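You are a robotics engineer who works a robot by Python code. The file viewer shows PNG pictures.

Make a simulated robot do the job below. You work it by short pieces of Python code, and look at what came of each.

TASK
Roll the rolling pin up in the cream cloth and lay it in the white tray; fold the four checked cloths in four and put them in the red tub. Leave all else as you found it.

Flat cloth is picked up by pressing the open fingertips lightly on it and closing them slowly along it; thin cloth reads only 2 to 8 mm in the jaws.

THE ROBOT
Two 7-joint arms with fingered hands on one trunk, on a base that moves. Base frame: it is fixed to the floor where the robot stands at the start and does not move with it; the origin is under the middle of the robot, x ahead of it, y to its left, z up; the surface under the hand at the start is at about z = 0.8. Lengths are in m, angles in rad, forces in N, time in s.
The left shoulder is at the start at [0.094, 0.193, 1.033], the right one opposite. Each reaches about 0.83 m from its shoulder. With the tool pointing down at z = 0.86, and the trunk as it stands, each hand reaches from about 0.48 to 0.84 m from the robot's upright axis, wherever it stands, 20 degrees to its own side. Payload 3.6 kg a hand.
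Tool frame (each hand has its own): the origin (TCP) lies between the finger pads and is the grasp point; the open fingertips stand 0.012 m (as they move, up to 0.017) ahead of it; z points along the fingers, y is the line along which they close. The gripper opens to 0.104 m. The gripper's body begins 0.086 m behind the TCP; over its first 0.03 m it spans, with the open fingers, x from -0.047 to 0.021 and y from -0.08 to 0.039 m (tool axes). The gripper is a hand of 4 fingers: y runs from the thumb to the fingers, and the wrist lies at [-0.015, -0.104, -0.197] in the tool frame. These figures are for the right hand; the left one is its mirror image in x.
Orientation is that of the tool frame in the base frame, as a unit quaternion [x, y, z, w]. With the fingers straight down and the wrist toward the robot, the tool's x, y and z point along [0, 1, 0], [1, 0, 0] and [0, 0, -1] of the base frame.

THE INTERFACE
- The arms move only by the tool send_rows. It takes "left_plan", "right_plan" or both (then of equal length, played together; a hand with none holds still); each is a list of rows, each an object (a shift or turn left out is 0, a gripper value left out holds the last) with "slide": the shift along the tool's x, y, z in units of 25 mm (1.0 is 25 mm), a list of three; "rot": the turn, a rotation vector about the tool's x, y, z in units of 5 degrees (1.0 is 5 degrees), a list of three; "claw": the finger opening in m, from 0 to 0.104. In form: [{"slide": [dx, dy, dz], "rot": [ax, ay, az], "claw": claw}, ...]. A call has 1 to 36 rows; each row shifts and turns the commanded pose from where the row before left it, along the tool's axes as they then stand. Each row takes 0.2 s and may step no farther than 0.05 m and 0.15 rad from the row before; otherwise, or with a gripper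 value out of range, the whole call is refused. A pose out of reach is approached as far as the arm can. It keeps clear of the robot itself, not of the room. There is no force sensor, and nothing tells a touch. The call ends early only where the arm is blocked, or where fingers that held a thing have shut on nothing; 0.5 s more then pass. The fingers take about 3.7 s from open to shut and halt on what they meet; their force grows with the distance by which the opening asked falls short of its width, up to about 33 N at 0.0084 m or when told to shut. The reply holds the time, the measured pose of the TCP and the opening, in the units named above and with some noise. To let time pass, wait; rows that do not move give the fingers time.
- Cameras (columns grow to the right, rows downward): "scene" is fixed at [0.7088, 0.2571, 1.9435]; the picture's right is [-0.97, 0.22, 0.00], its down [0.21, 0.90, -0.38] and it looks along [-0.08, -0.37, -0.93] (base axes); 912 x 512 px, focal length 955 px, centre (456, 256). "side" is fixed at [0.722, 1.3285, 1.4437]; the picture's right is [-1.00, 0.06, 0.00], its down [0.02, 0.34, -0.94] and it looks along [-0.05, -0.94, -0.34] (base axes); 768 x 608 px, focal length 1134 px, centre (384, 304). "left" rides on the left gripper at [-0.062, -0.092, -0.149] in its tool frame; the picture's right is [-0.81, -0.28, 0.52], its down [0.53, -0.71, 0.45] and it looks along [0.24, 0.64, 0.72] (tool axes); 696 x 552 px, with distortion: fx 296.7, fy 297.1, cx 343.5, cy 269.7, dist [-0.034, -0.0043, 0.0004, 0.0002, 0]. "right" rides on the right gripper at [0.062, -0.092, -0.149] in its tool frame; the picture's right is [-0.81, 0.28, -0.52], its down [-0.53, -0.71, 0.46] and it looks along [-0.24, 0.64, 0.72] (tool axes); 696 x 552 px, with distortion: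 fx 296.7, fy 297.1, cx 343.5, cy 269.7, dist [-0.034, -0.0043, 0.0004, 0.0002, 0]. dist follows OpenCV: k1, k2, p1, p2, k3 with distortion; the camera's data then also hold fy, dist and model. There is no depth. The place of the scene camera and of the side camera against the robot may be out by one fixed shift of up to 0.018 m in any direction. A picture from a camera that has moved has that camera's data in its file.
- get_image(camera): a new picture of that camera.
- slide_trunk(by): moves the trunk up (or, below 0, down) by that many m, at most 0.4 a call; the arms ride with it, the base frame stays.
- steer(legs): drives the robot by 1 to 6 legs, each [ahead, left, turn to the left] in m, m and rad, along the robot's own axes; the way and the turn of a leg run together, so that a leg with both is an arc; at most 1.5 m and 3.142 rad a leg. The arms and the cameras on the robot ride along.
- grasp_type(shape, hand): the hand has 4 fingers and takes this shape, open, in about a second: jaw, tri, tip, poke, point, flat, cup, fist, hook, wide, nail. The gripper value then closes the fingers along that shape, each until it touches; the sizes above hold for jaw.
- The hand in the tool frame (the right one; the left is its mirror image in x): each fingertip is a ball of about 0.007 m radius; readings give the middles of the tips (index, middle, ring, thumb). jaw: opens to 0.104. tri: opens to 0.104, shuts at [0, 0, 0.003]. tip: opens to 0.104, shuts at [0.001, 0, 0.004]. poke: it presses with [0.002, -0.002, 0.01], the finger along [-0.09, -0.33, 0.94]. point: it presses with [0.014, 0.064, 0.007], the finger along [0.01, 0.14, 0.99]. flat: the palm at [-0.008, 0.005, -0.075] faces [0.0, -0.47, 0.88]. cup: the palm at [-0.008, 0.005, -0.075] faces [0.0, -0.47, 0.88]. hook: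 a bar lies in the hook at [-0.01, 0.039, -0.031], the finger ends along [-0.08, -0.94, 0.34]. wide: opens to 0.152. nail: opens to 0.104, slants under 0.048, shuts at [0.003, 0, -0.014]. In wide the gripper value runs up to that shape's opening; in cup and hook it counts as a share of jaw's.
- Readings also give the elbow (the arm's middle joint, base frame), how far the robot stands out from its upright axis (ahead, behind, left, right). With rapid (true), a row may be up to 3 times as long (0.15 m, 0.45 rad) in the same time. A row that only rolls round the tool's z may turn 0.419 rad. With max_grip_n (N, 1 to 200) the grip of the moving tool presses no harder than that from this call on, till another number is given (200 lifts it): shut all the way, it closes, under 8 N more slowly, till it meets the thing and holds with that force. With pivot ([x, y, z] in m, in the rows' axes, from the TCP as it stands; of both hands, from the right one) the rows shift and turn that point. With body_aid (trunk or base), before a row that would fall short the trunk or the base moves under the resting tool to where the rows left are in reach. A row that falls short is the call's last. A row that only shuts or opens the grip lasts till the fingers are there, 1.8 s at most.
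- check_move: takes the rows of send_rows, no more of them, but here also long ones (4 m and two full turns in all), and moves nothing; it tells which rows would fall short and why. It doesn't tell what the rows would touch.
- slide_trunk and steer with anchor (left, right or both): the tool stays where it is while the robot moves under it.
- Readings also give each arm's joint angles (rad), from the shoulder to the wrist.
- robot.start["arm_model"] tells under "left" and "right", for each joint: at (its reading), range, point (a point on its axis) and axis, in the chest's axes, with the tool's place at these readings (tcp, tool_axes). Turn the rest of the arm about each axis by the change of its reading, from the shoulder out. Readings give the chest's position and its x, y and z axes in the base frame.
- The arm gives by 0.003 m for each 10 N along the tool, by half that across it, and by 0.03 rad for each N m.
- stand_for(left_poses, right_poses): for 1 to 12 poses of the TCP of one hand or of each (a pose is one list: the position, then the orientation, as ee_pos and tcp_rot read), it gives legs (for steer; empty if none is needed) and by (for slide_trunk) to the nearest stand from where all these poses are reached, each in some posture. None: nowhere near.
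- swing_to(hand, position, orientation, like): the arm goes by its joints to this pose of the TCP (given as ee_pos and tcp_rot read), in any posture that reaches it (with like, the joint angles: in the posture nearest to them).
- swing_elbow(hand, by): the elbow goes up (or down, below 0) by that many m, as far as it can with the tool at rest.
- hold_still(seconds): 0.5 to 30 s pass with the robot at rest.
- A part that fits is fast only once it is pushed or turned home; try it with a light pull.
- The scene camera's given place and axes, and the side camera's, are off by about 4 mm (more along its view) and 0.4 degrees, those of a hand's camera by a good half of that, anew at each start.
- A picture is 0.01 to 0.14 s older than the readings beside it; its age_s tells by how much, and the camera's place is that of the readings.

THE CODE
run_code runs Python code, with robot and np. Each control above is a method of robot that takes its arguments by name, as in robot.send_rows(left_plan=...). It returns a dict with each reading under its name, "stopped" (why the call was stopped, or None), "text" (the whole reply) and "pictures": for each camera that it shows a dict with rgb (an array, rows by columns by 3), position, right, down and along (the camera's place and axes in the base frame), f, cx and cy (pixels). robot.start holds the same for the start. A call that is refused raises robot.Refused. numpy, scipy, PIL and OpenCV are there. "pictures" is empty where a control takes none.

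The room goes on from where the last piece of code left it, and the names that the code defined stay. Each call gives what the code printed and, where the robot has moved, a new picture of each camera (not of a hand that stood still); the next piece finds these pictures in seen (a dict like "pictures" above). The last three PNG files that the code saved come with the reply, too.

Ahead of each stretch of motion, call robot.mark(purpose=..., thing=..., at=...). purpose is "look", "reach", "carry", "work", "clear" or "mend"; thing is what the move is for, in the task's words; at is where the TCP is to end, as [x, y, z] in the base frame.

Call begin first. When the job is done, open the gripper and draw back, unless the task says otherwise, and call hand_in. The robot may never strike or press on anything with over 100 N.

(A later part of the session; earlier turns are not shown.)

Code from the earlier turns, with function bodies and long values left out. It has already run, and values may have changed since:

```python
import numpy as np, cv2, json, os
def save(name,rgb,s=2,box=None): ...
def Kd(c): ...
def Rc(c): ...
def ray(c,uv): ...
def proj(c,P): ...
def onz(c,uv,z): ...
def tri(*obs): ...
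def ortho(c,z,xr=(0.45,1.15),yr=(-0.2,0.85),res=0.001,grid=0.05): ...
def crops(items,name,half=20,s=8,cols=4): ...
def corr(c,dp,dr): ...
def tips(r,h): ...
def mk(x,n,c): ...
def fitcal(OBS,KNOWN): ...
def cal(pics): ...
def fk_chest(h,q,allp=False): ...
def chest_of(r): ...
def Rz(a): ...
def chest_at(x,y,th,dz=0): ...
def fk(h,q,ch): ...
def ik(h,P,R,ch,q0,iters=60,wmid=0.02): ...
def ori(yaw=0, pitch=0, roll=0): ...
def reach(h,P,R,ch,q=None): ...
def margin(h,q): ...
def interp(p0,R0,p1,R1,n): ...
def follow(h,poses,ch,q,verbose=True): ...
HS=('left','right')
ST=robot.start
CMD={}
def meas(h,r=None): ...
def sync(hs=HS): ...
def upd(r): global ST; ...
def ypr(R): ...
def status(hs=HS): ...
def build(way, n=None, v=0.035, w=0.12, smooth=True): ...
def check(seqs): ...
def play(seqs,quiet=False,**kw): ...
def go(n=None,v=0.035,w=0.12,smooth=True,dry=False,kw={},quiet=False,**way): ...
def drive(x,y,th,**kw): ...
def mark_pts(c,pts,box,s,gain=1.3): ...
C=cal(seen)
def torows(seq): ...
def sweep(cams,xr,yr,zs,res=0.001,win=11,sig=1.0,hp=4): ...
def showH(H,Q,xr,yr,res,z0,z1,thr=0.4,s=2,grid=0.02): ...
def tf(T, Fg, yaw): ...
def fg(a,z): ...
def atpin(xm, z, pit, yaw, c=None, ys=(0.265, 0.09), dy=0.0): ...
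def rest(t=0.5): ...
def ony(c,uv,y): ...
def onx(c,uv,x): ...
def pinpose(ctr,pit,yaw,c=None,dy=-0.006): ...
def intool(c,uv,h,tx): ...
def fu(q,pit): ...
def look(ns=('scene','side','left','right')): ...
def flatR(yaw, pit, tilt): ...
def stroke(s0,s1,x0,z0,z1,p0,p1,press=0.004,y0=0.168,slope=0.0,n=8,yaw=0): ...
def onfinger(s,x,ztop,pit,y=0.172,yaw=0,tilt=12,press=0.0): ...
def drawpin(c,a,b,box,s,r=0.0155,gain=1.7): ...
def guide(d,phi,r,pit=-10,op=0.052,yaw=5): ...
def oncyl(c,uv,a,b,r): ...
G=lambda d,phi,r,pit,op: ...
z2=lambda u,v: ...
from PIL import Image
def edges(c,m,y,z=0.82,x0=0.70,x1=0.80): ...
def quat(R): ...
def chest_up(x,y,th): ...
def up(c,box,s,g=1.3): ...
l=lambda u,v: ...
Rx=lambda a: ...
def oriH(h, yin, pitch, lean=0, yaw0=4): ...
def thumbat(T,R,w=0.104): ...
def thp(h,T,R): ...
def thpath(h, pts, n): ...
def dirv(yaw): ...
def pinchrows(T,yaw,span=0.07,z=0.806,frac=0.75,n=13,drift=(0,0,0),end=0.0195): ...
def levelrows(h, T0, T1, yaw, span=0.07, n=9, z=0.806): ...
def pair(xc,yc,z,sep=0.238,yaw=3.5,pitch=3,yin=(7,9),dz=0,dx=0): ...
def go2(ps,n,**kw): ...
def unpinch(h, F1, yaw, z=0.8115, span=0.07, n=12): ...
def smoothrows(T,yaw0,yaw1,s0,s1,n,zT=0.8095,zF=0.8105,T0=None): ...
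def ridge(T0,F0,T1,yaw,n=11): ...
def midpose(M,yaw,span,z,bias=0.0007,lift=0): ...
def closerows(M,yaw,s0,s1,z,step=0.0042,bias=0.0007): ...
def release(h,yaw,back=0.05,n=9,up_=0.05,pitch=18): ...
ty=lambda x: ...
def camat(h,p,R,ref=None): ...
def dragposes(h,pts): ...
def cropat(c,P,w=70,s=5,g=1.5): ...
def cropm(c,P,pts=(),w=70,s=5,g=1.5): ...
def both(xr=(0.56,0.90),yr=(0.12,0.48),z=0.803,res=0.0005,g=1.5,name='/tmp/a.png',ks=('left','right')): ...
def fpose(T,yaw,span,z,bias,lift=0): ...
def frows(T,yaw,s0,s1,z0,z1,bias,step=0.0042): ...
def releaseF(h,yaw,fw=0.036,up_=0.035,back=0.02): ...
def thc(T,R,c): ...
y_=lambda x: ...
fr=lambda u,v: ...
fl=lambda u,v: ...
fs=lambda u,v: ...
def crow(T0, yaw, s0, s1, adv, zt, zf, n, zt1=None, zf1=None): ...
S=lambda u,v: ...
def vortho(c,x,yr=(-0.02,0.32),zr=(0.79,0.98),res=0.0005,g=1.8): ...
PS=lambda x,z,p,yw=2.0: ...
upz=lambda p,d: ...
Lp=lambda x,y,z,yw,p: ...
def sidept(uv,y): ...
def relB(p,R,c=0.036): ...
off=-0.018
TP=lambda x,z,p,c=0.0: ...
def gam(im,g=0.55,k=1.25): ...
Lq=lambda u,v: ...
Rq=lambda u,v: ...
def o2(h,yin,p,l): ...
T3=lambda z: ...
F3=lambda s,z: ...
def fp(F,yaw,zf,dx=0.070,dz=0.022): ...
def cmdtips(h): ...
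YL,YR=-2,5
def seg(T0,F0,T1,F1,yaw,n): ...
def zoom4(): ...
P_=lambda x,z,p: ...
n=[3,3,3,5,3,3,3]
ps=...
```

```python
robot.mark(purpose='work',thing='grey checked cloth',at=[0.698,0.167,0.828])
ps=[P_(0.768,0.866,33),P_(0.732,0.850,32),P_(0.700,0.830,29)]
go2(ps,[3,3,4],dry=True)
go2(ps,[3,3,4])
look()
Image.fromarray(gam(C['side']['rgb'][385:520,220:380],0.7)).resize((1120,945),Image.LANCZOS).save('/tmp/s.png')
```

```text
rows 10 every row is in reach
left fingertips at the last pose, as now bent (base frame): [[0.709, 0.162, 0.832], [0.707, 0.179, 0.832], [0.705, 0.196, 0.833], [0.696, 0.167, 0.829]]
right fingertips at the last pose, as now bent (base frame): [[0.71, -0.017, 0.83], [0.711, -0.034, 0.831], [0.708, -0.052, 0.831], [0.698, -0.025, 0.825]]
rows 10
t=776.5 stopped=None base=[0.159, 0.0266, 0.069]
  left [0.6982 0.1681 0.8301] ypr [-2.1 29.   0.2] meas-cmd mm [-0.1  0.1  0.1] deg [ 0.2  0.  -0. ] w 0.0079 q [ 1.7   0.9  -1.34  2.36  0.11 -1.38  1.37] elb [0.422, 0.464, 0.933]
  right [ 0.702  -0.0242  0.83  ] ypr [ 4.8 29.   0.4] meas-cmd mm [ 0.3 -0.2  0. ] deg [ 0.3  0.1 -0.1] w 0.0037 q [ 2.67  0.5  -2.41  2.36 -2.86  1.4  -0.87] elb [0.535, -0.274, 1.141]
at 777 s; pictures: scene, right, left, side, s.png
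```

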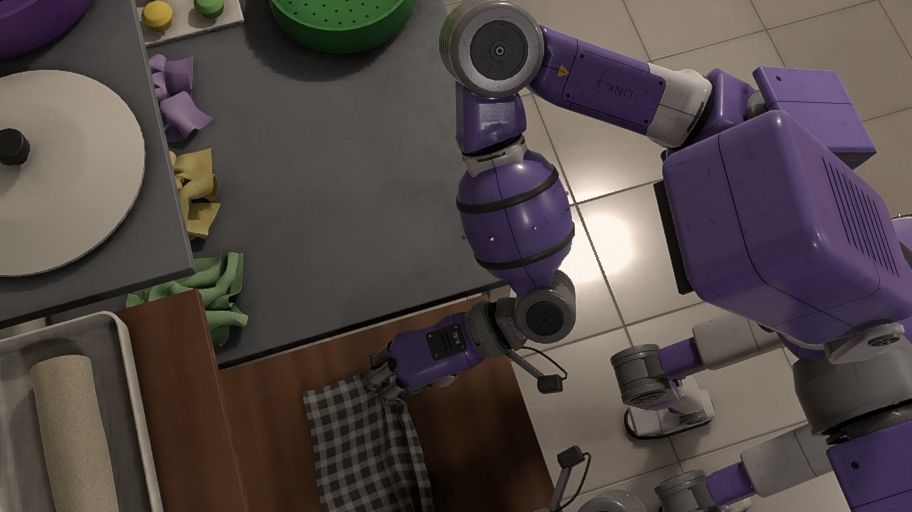

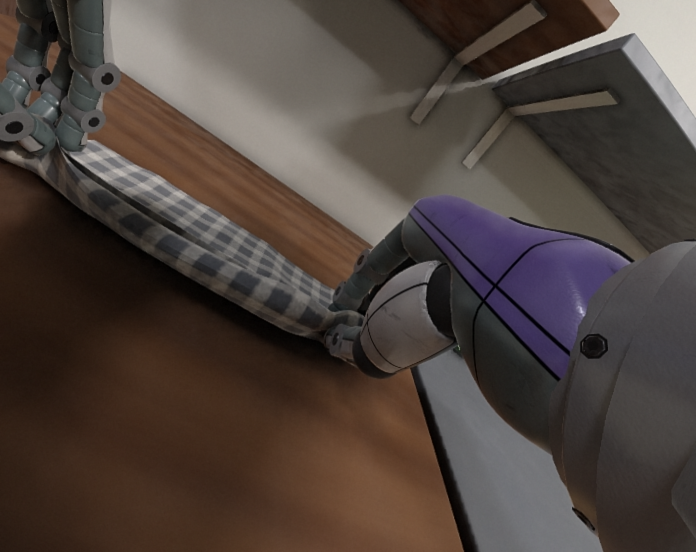

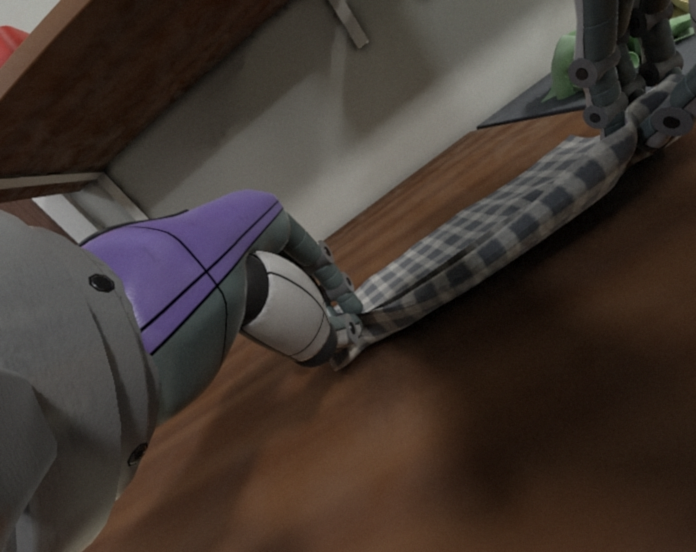

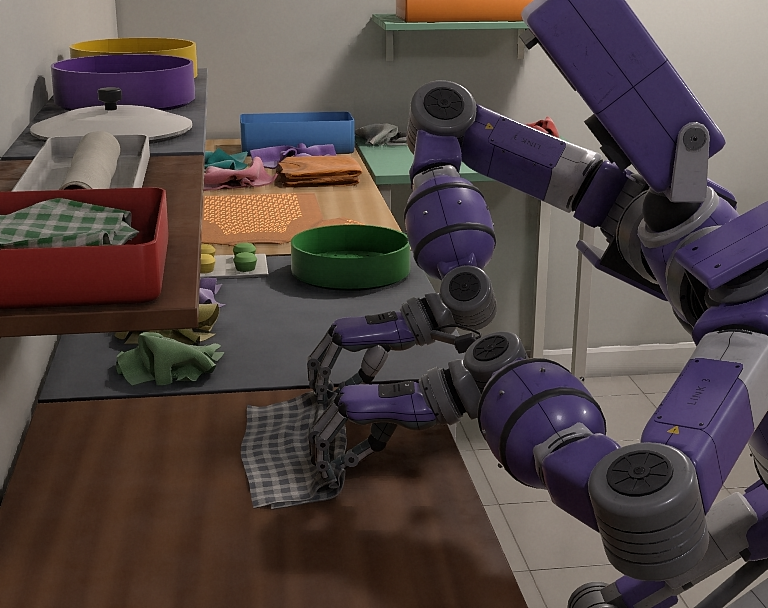

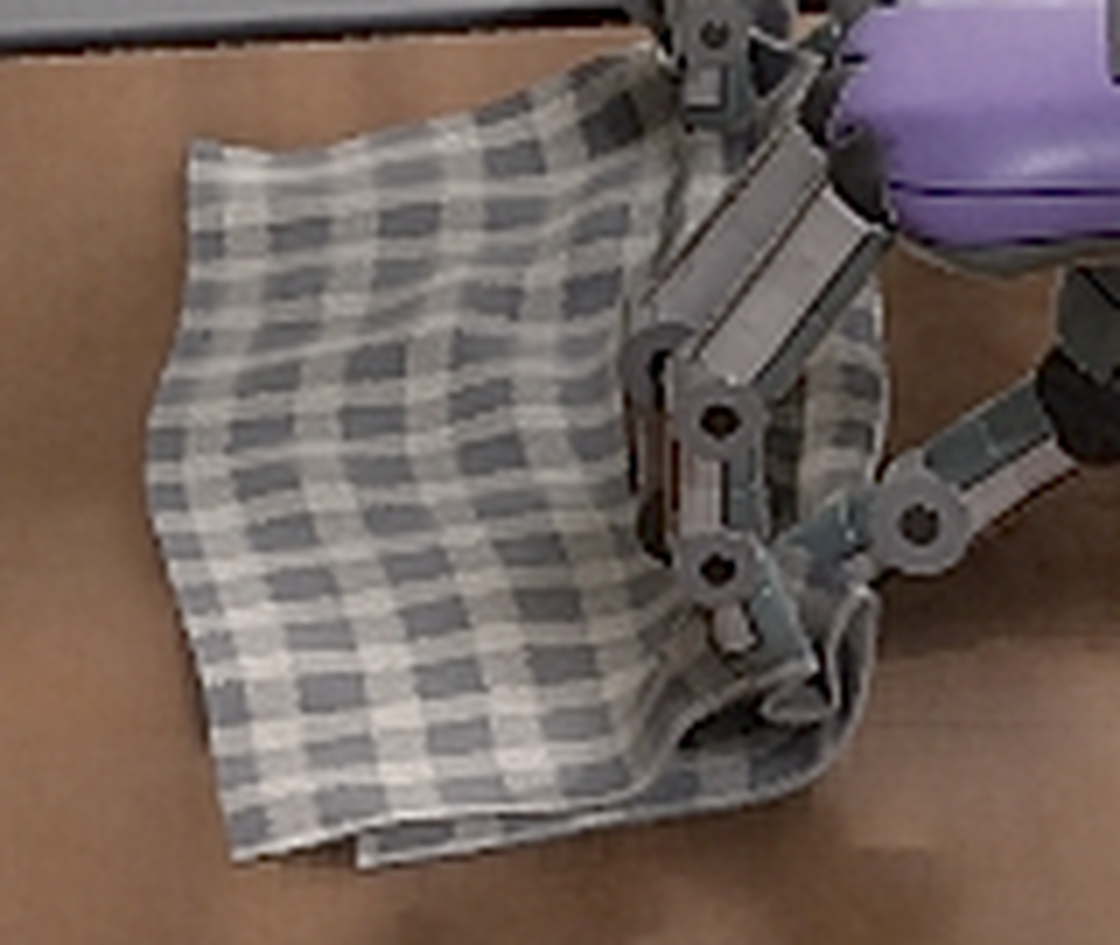

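```python
robot.mark(purpose='clear',thing='grey checked cloth',at=[0.675,0.167,0.885])
p1=P_(0.696,0.825,26)
sv={h:CMD[h] for h in HS}
CMD['left']=p1[0];CMD['right']=p1[1]
rl=release('left',YL,back=0.045,pitch=16);rr=release('right',YR,back=0.045,pitch=16)
for h in HS: CMD[h]=sv[h]
L=[p1[0]+(0.0,)]+rl;R_=[p1[1]+(0.0,)]+rr
print([(x[0].round(3),round(x[2],3)) for x in L])
go(left=L,right=R_,n=[2,8,4],dry=True)
go(left=L,right=R_,n=[2,8,4],kw=dict(max_grip_n=200))
look()
Image.fromarray(gam(C['side']['rgb'][385:520,230:390],0.7)).resize((1120,945),Image.LANCZOS).save('/tmp/s.png')
both(xr=(0.62,0.88),yr=(-0.10,0.25),z=0.806,res=0.0006,g=1.6,name='/tmp/a.png',ks=('scene','left','right'))
```

```text
[(array([0.694, 0.168, 0.825]), 0.0), (array([0.672, 0.169, 0.835]), np.float64(0.047)), (array([0.672, 0.169, 0.885]), np.float64(0.047))]
rows 14 every row is in reach
left fingertips at the last pose, as now bent (base frame): [[0.683, 0.162, 0.882], [0.681, 0.179, 0.884], [0.68, 0.196, 0.886], [0.67, 0.168, 0.884]]
right fingertips at the last pose, as now bent (base frame): [[0.684, -0.02, 0.882], [0.685, -0.037, 0.882], [0.682, -0.054, 0.885], [0.671, -0.027, 0.882]]
rows 14
t=779.8 stopped=None base=[0.159, 0.0266, 0.069]
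  left [0.6723 0.168  0.8845] ypr [-2.   7.9 -0. ] meas-cmd mm [-0.1 -0.8 -0.2] deg [-0.   0.1 -0. ] w 0.0455 q [ 1.96  0.83 -1.16  2.28  0.83 -1.6   1.2 ] elb [0.455, 0.452, 0.985]
  right [ 0.6757 -0.0258  0.8845] ypr [5.  7.7 0.1] meas-cmd mm [-0.1  0.1 -0.2] deg [0.  0.3 0. ] w 0.0444 q [ 2.64  0.74 -1.92  2.28 -2.16  1.31 -1.49] elb [0.507, -0.332, 1.127]
at 780 s; pictures: scene, right, left, side, s.png, a.png
```

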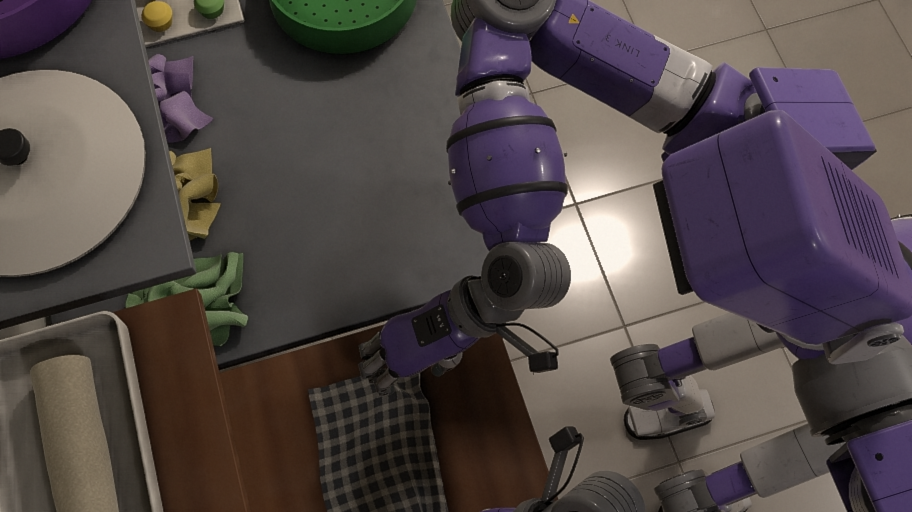

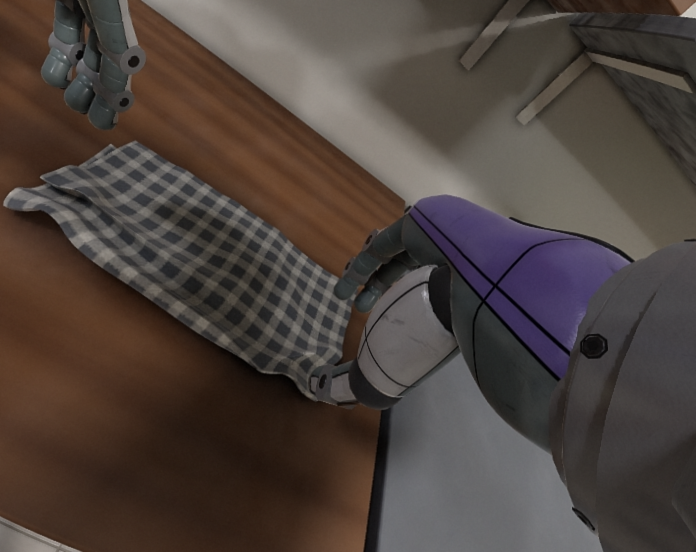

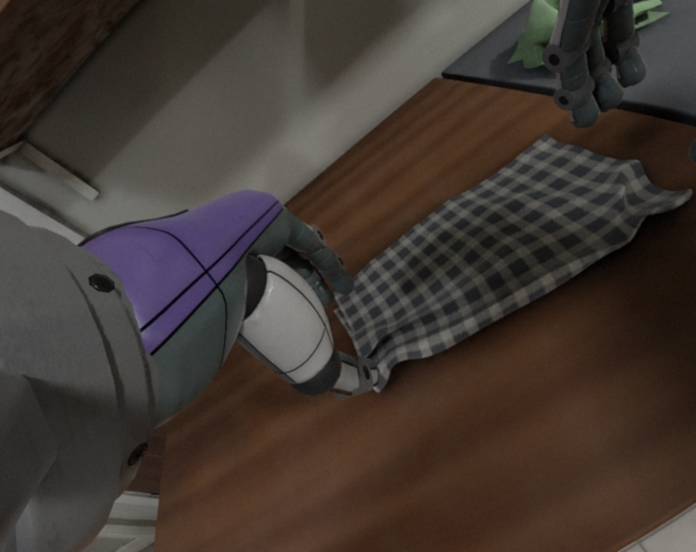

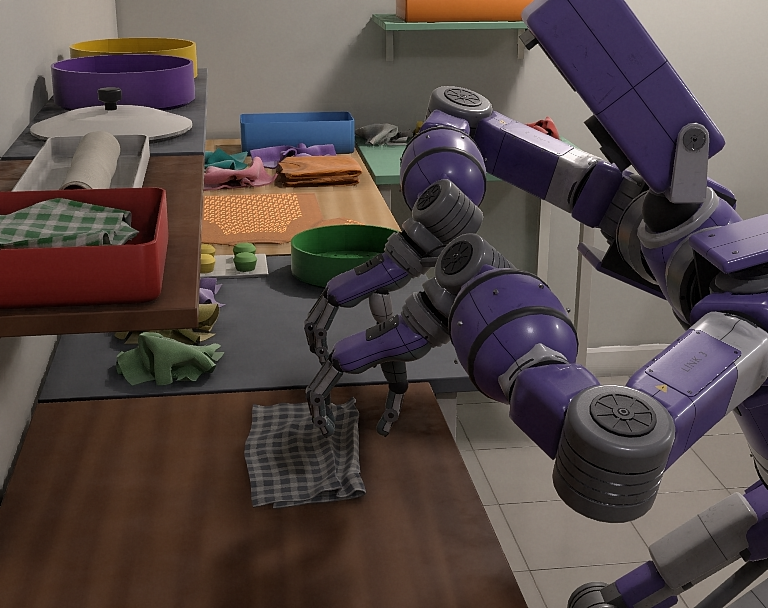

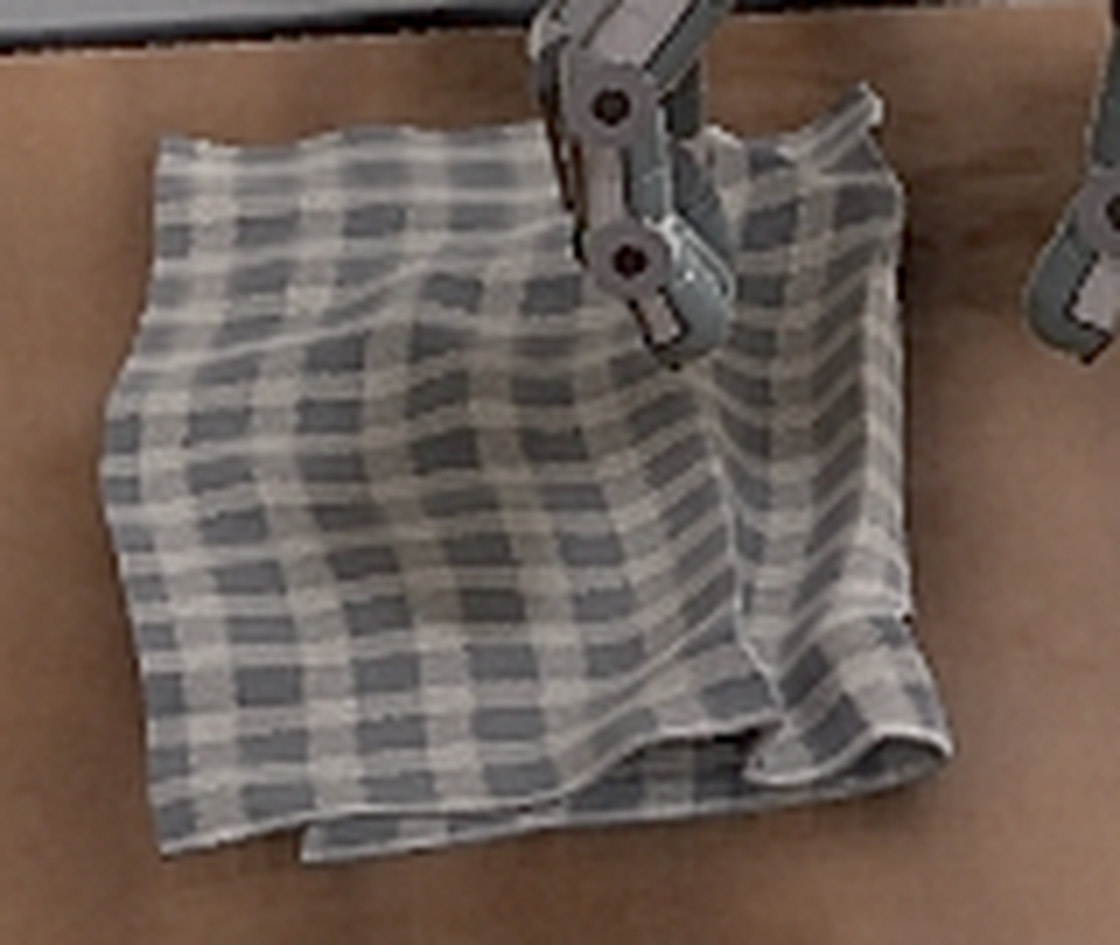

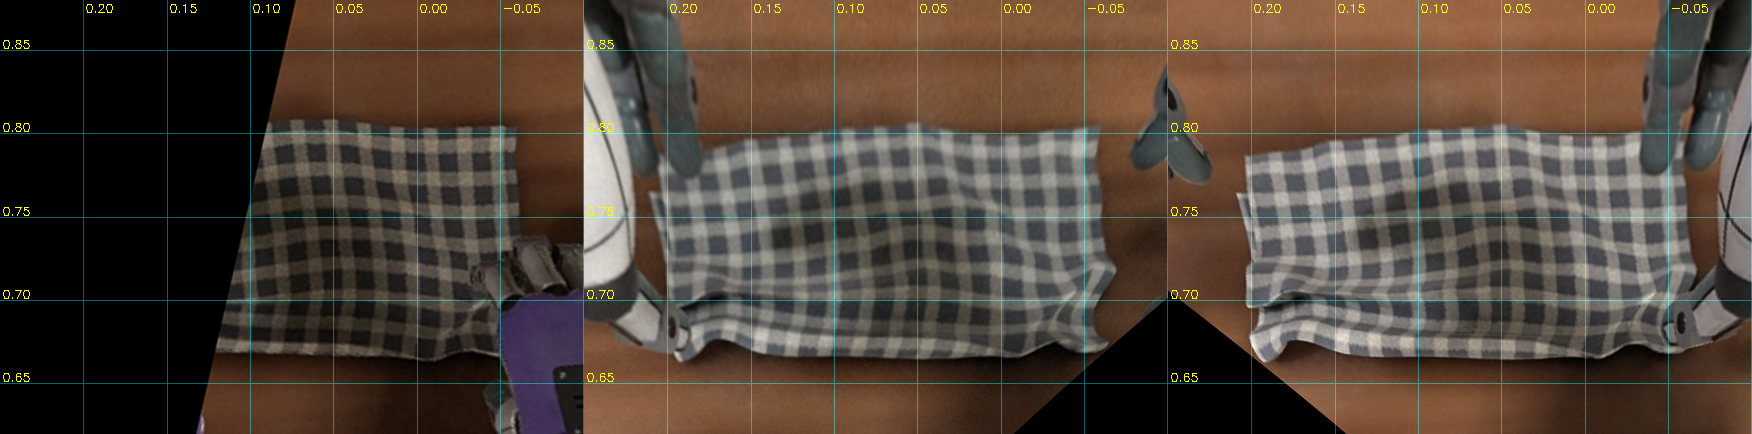

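```python
Image.fromarray(gam(C['side']['rgb'][170:310,0:180],0.7)).resize((1440,1120),Image.LANCZOS).save('/tmp/s.png')
import glob,os
print(sorted([(os.path.getmtime(f),f) for f in glob.glob('/tmp/*.png')])[-12:])
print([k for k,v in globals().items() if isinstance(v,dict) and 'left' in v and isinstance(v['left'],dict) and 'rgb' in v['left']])
```

```text
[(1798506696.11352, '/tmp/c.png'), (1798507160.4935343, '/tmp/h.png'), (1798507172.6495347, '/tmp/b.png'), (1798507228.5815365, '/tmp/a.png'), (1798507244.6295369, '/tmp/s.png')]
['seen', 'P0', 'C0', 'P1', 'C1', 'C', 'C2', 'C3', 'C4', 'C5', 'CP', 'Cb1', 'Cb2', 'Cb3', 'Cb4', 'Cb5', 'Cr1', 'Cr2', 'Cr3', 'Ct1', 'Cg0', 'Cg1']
at 780 s; pictures: s.png
```

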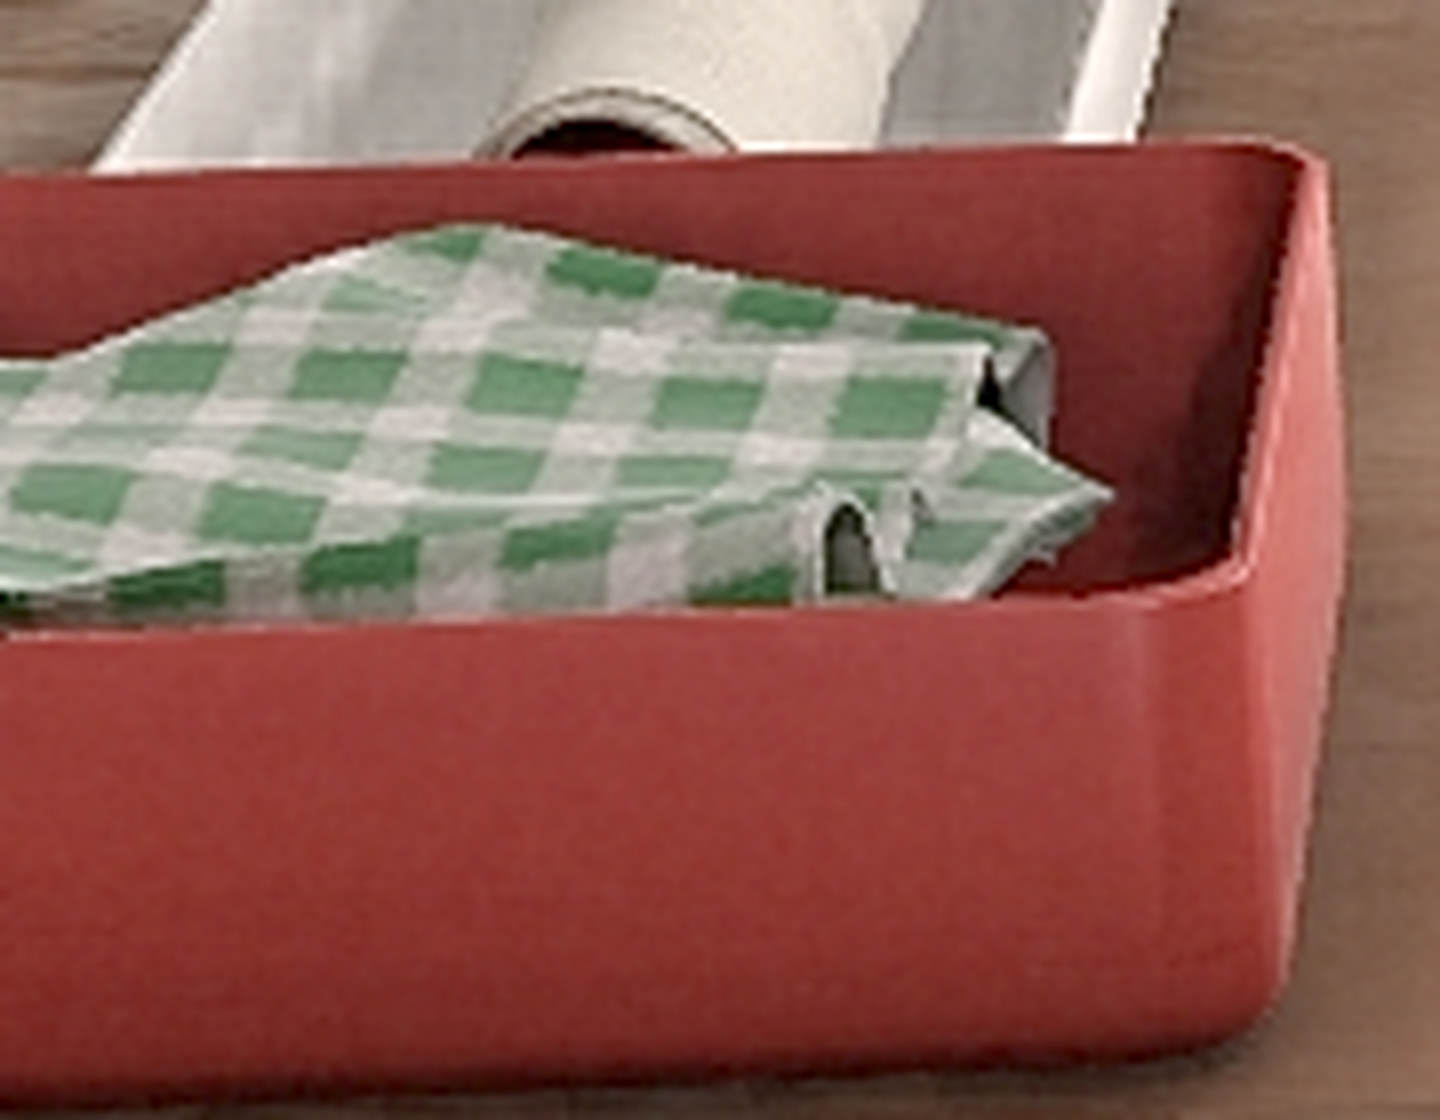

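```python
for k in ('Ct1','Cg0','Cg1'):
    print(k,np.round(globals()[k]['left']['position'],3))
Image.fromarray(np.hstack([gam(globals()[k]['left']['rgb'],0.7) for k in ('Ct1','Cg0','Cg1')])).save('/tmp/a.png')
print(off)
```

```text
Ct1 [0.733 0.412 1.389]
Cg0 [0.572 0.295 1.13 ]
Cg1 [0.514 0.28  0.948]
-0.018
at 780 s; pictures: none, as the robot has not moved
```

View /tmp/a.png

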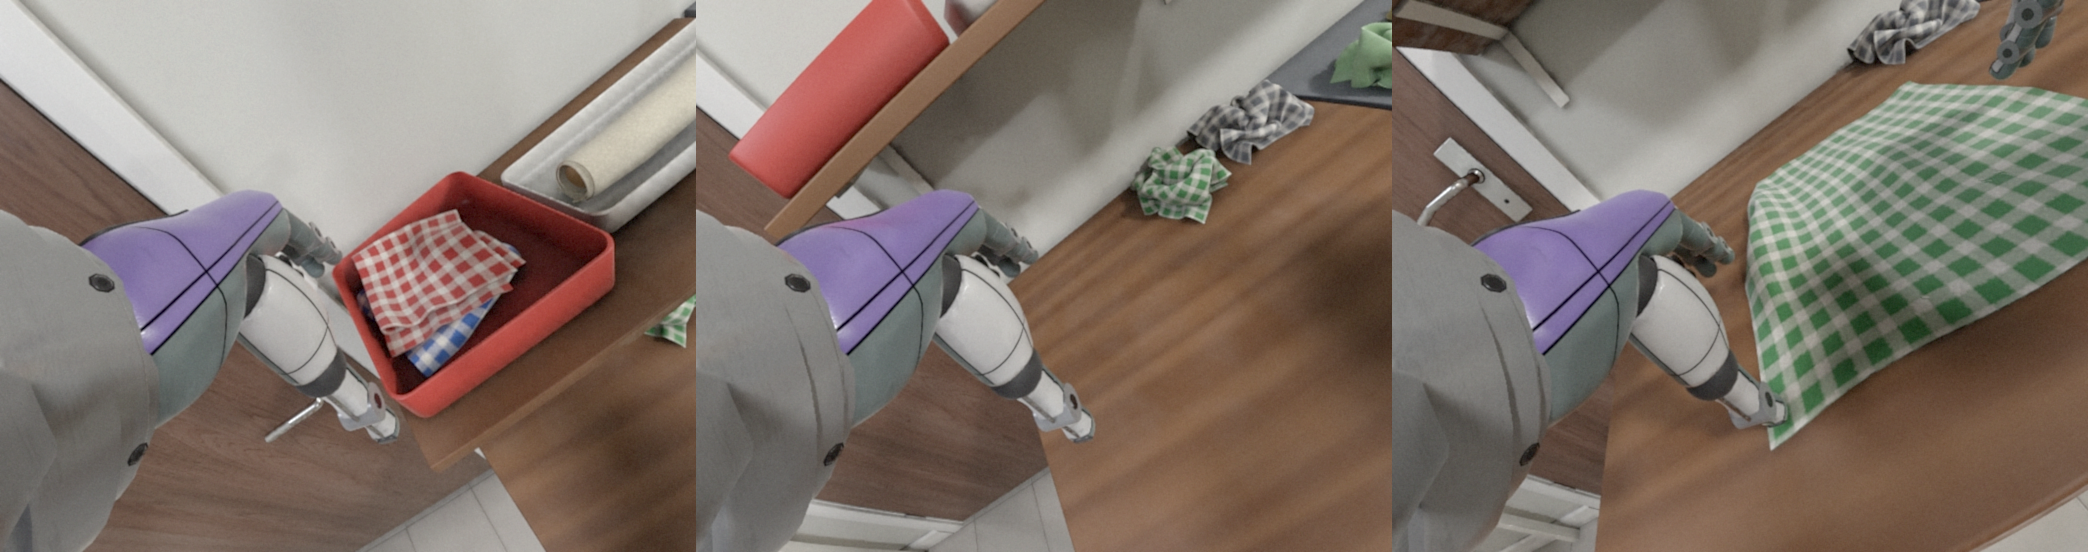

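```python
Y2=-89.0
Tm=np.array([0.727,0.073])-dirv(Y2)[:2]*0.039
Z=0.8095
pd=fpose(Tm,Y2,0.078,Z,0.0)
print(pd[0],pd[2])
Lw=[(np.array([0.700,0.125,0.885]),ori(-45,4),0.056),(pd[0]+[0,0,0.045],pd[1],pd[2]),(pd[0]+[0,0,0.016],pd[1],pd[2])]
Rw=[(np.array([0.655,-0.14,0.93]),ori(13,10),0.047),(np.array([0.632,-0.215,0.957]),ori(19,12),0.047),(np.array([0.628,-0.223,0.96]),ori(20,12),0.047)]
s=go(left=Lw,right=Rw,n=[7,7,3],dry=True)
print(robot.check_move(left_plan=torows(s['left']),right_plan=torows(s['right']))['text'][:1500])
```

```text
[0.727 0.073 0.813] 0.0625
rows 17 every row is in reach
left fingertips at the last pose, as now bent (base frame): [[0.721, 0.043, 0.825], [0.738, 0.043, 0.825], [0.755, 0.042, 0.829], [0.726, 0.104, 0.825]]
right fingertips at the last pose, as now bent (base frame): [[0.654, -0.208, 0.961], [0.66, -0.224, 0.961], [0.666, -0.24, 0.966], [0.6, -0.234, 0.95]]
every row is in reach
left fingertips at the last pose, as now bent (base frame): [[0.721, 0.043, 0.825], [0.738, 0.043, 0.825], [0.755, 0.042, 0.829], [0.726, 0.104, 0.825]]
right fingertips at the last pose, as now bent (base frame): [[0.654, -0.208, 0.961], [0.66, -0.224, 0.961], [0.666, -0.24, 0.966], [0.6, -0.234, 0.95]]
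at 780 s; pictures: scene, side
```

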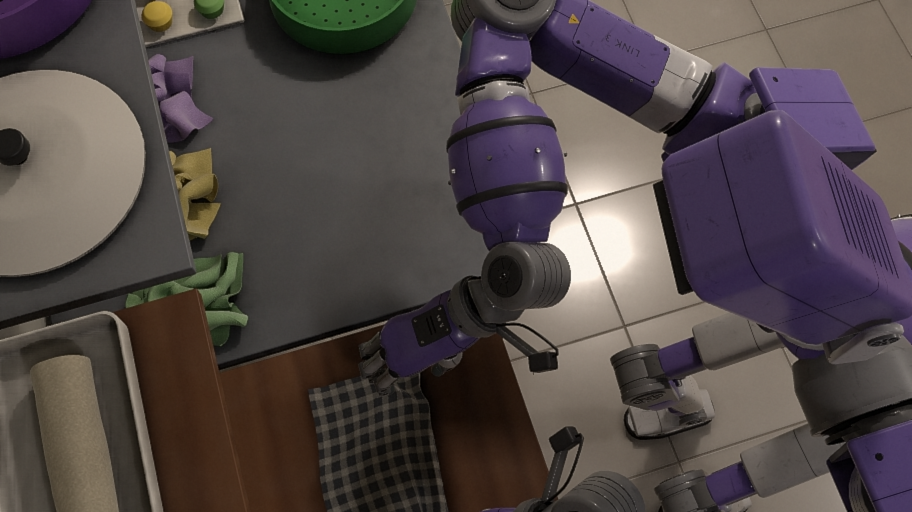

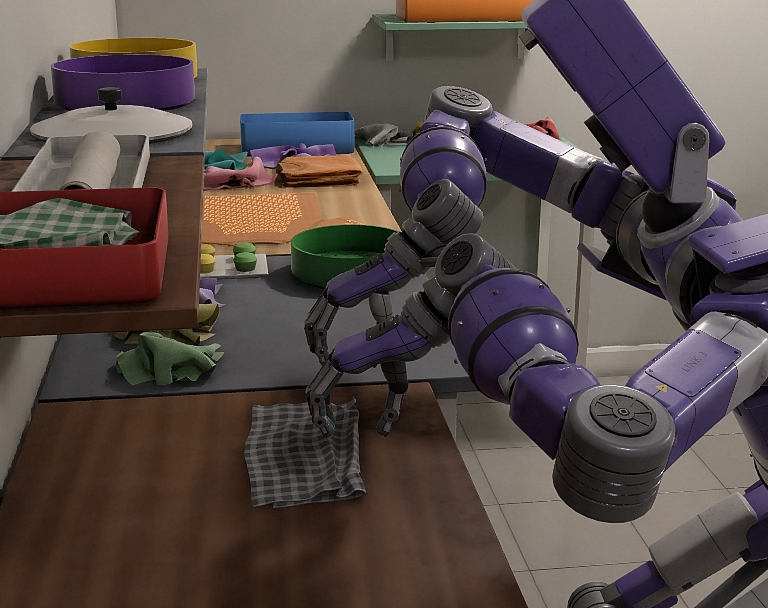

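```python
Y2=-89.5
Tm=np.array([0.726,0.073])-dirv(Y2)[:2]*0.039
pd=fpose(Tm,Y2,0.078,Z,0.0)
Lw=[(np.array([0.700,0.125,0.882]),ori(-45,4),0.056),(pd[0]+[0,0,0.042],pd[1],pd[2]),(pd[0]+[0,0,0.014],pd[1],pd[2])]
robot.mark(purpose='reach',thing='grey checked cloth',at=[float(v) for v in pd[0]])
go(left=Lw,right=Rw,n=[7,7,3])
look()
for h in ('left',): print(h,tips(ST,h).round(4))
both(xr=(0.62,0.88),yr=(-0.10,0.25),z=0.807,res=0.0006,g=1.6,name='/tmp/a.png',ks=('scene','left','right'))
```

```text
rows 18
t=783.7 stopped=None base=[0.159, 0.0266, 0.069]
  left [0.726  0.0726 0.8261] ypr [-89.2   0.5  -0. ] meas-cmd mm [ 0.  -0.4 -0.9] deg [0.3 0.  0.3] w 0.0634 q [ 1.93  0.46 -1.15  1.38  1.72 -1.33 -0.78] elb [0.519, 0.357, 0.964]
  right [ 0.6282 -0.2232  0.9589] ypr [19.9 11.9  0.2] meas-cmd mm [ 0.2 -0.2 -1.1] deg [ 0.2  0.2 -0.1] w 0.0444 q [ 2.65  1.62 -1.6   2.35 -1.69  1.12 -2.62] elb [0.296, -0.47, 1.036]
left [[0.7203 0.0349 0.8227]
 [0.7377 0.0354 0.8219]
 [0.7547 0.0352 0.8265]
 [0.7265 0.1123 0.823 ]]
at 784 s; pictures: scene, right, left, side, a.png
```

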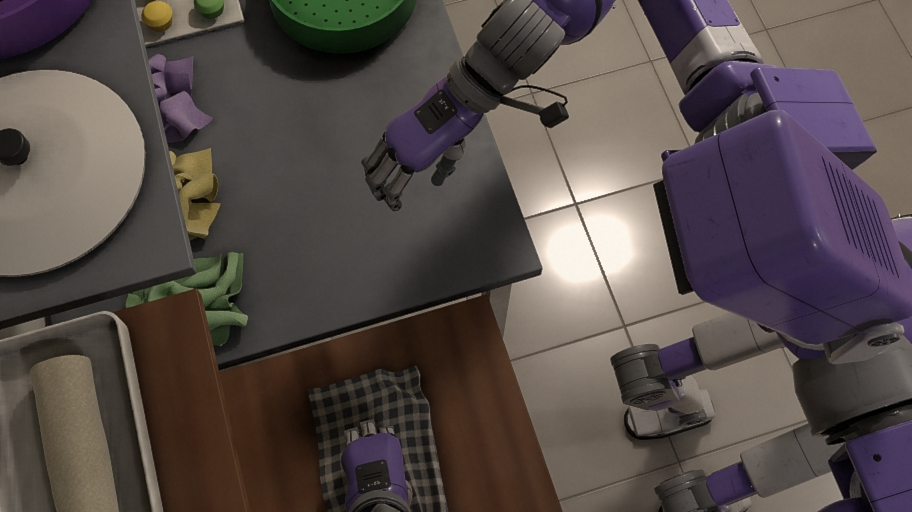

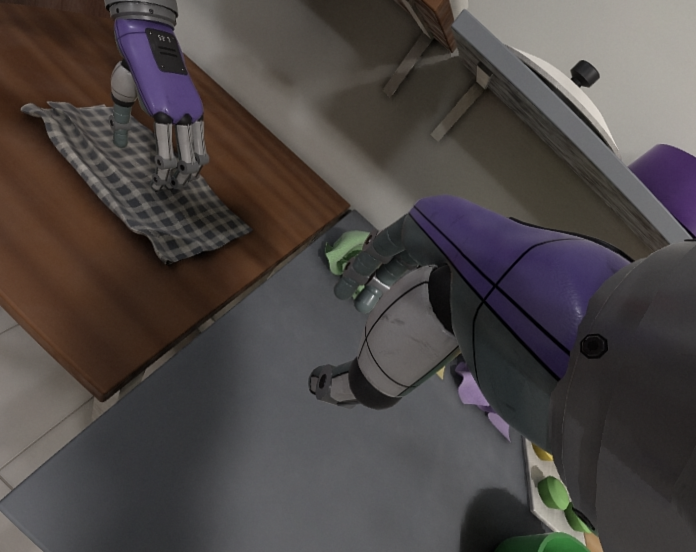

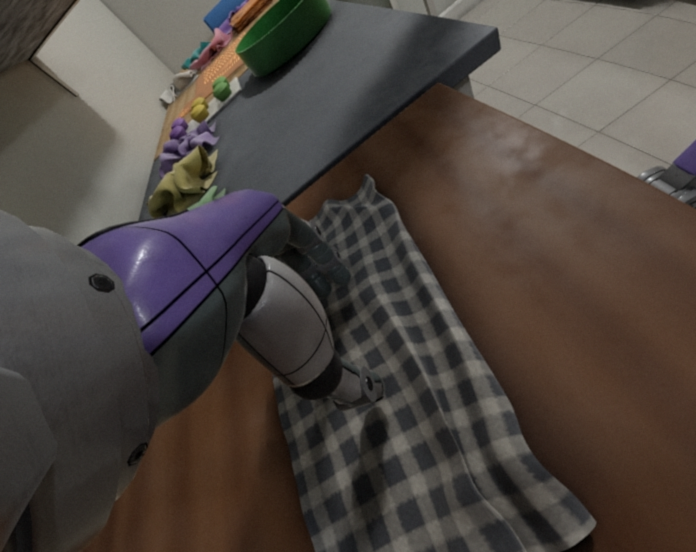

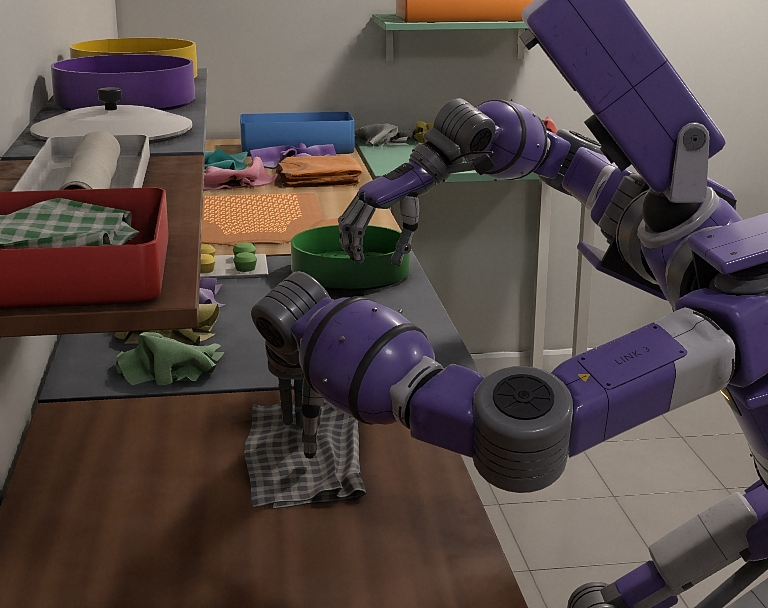

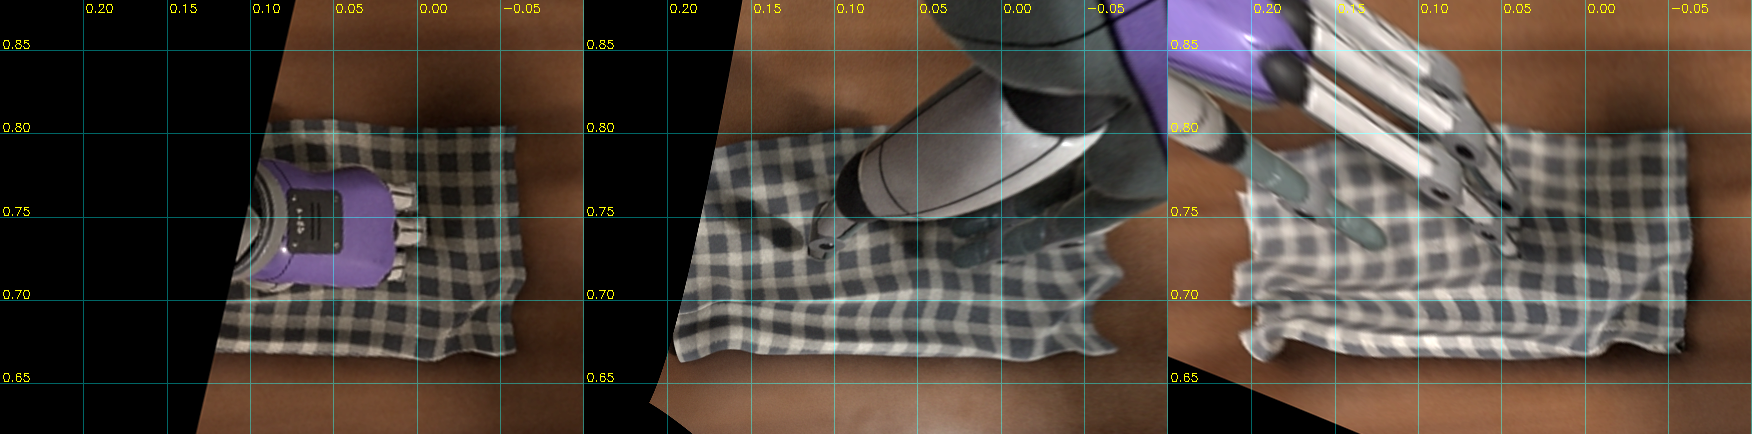

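```python
robot.mark(purpose='work',thing='grey checked cloth',at=[float(v) for v in pd[0]])
go(left=[pd,pd,(pd[0],pd[1],0.034)],n=[3,1,7],smooth=False,kw=dict(max_grip_n=5))
print(tips(ST,'left').round(4))
look()
def zoomL():
    tp=tips(ST,'left');ims=[]
    for cam,w in (('left',100),('right',60),('side',60)):
        im,o=cropm(C[cam],tp[[0,3]].mean(0),tp,w=w,s=5,g=1.8);ims.append(cv2.resize(im,(640,640)))
    Image.fromarray(np.hstack(ims)).save('/tmp/b.png')
zoomL()
both(xr=(0.62,0.88),yr=(-0.10,0.25),z=0.807,res=0.0006,g=1.6,name='/tmp/a.png',ks=('scene','left','right'))
```

```text
rows 11
t=786.7 stopped=None base=[0.159, 0.0266, 0.069]
  left [0.7259 0.0719 0.8139] ypr [-89.2   0.7   0.1] meas-cmd mm [-0.1 -1.1  0.9] deg [ 0.  -0.1  0.3] w 0.0304 q [ 1.91  0.46 -1.16  1.38  1.71 -1.31 -0.8 ] elb [0.517, 0.357, 0.957]
[[0.7203 0.0509 0.8098]
 [0.7363 0.0502 0.8116]
 [0.7548 0.0547 0.8139]
 [0.7258 0.0919 0.8117]]
at 787 s; pictures: scene, left, side, b.png, a.png
```

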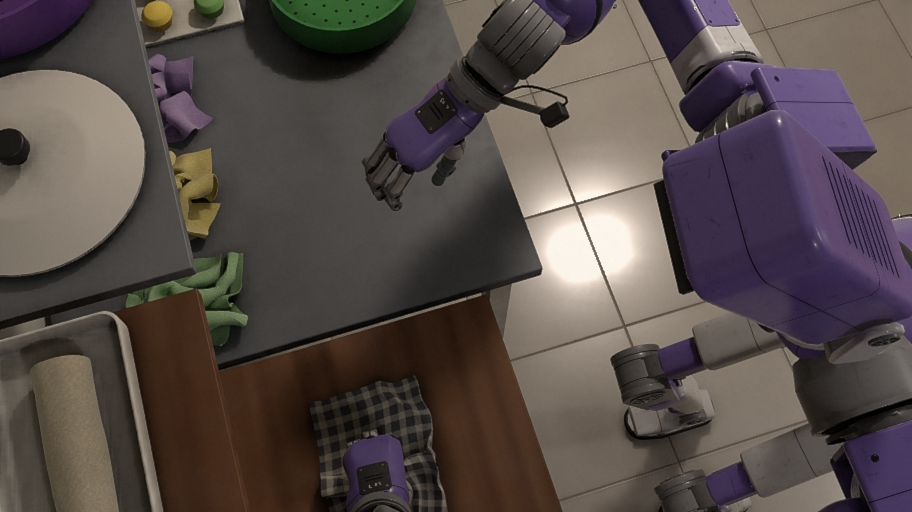

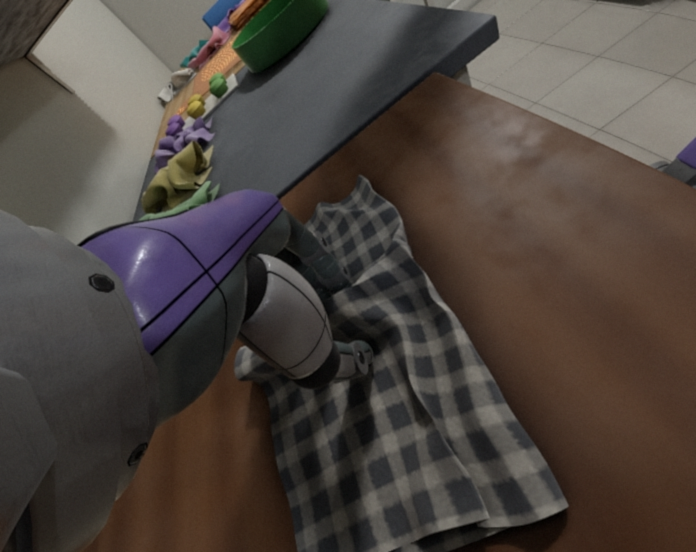

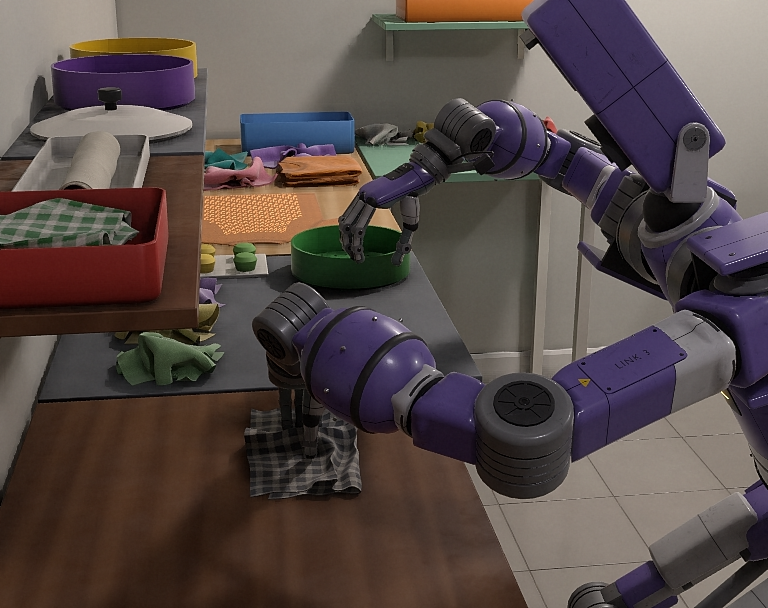

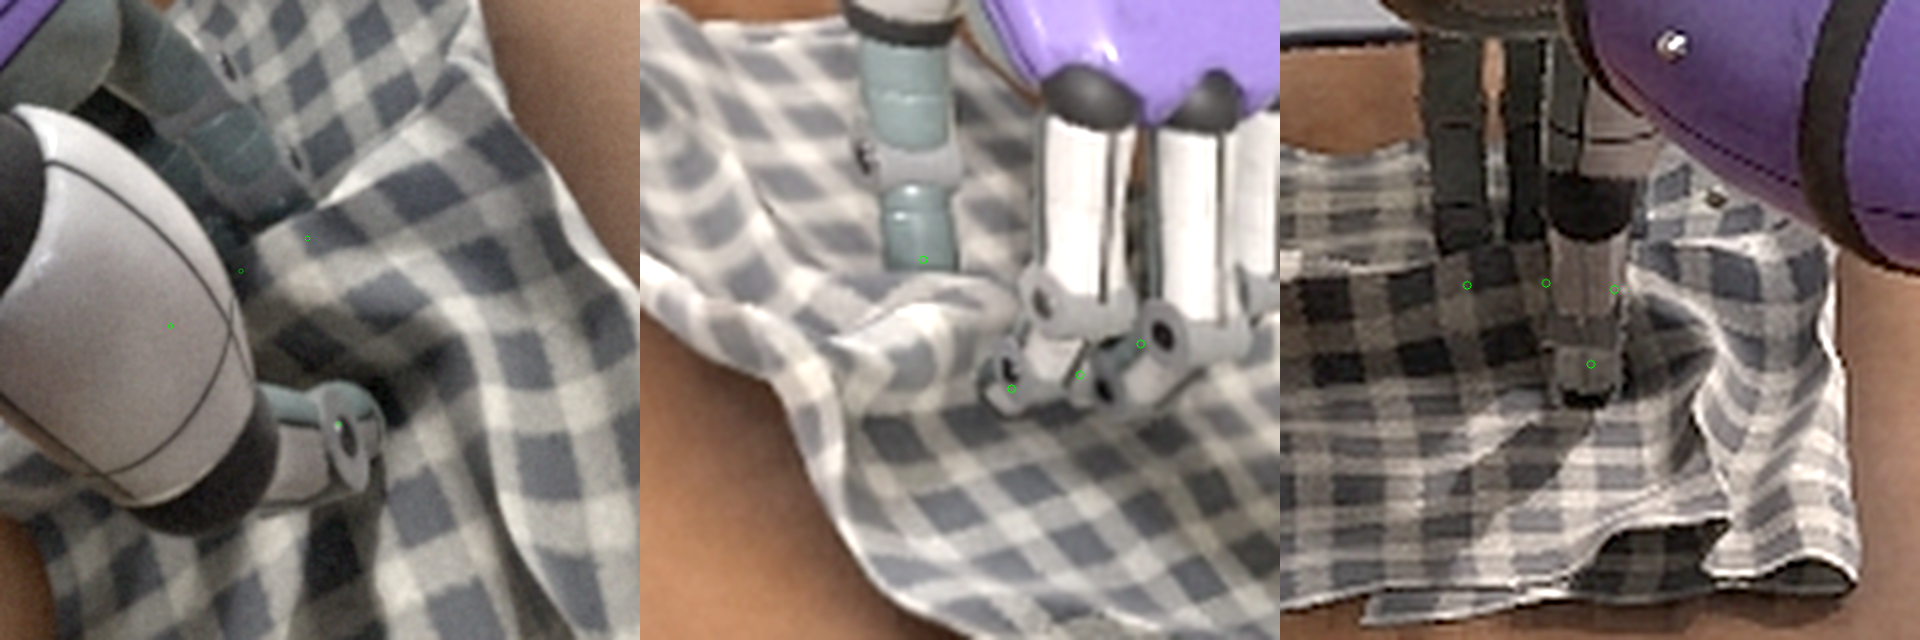

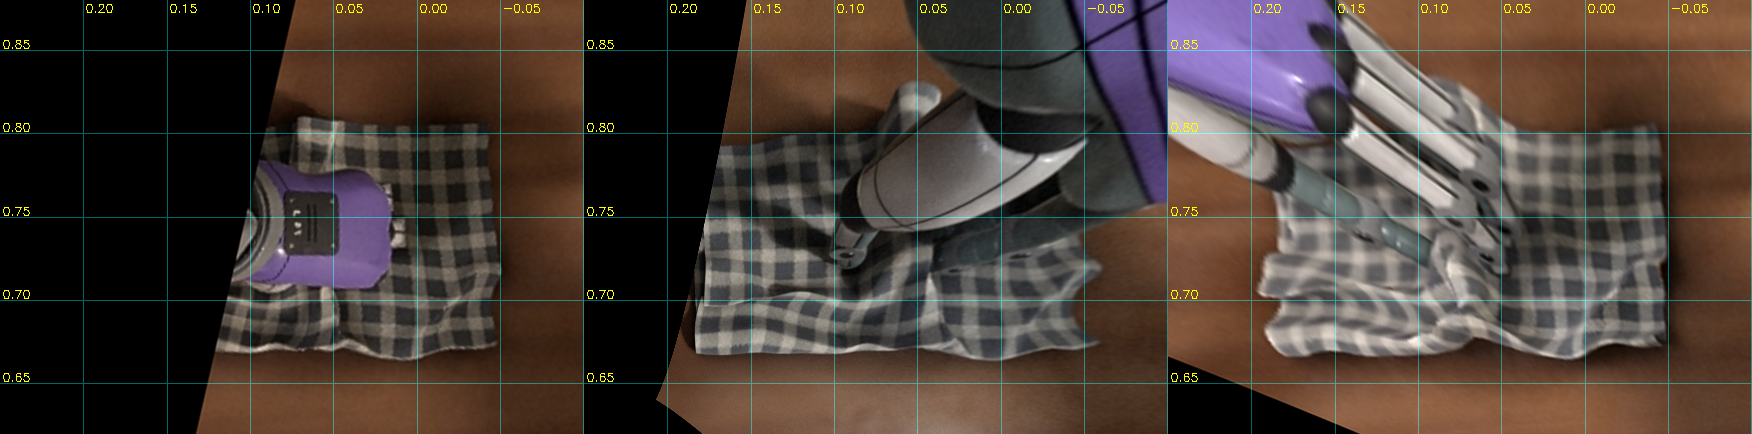

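```python
p,R=CMD['left']
go(left=[(p,R,0.013)],n=[5],smooth=False,kw=dict(max_grip_n=5),quiet=True)
go(left=[(p,R,0.0),(p,R,0.0)],n=[1,1],smooth=False,kw=dict(max_grip_n=13))
print(tips(ST,'left').round(4))
look();zoomL()
```

```text
rows 2
t=789.6 stopped=None base=[0.159, 0.0266, 0.069]
  left [0.7256 0.0726 0.8132] ypr [-89.2   0.5  -0. ] meas-cmd mm [-0.4 -0.4  0.2] deg [0.3 0.  0.3] w 0.011 q [ 1.91  0.46 -1.16  1.38  1.71 -1.31 -0.8 ] elb [0.517, 0.357, 0.957]
[[0.7211 0.0633 0.8109]
 [0.7373 0.0632 0.8106]
 [0.7531 0.0659 0.813 ]
 [0.7244 0.0795 0.8127]]
at 790 s; pictures: scene, left, side, b.png
```

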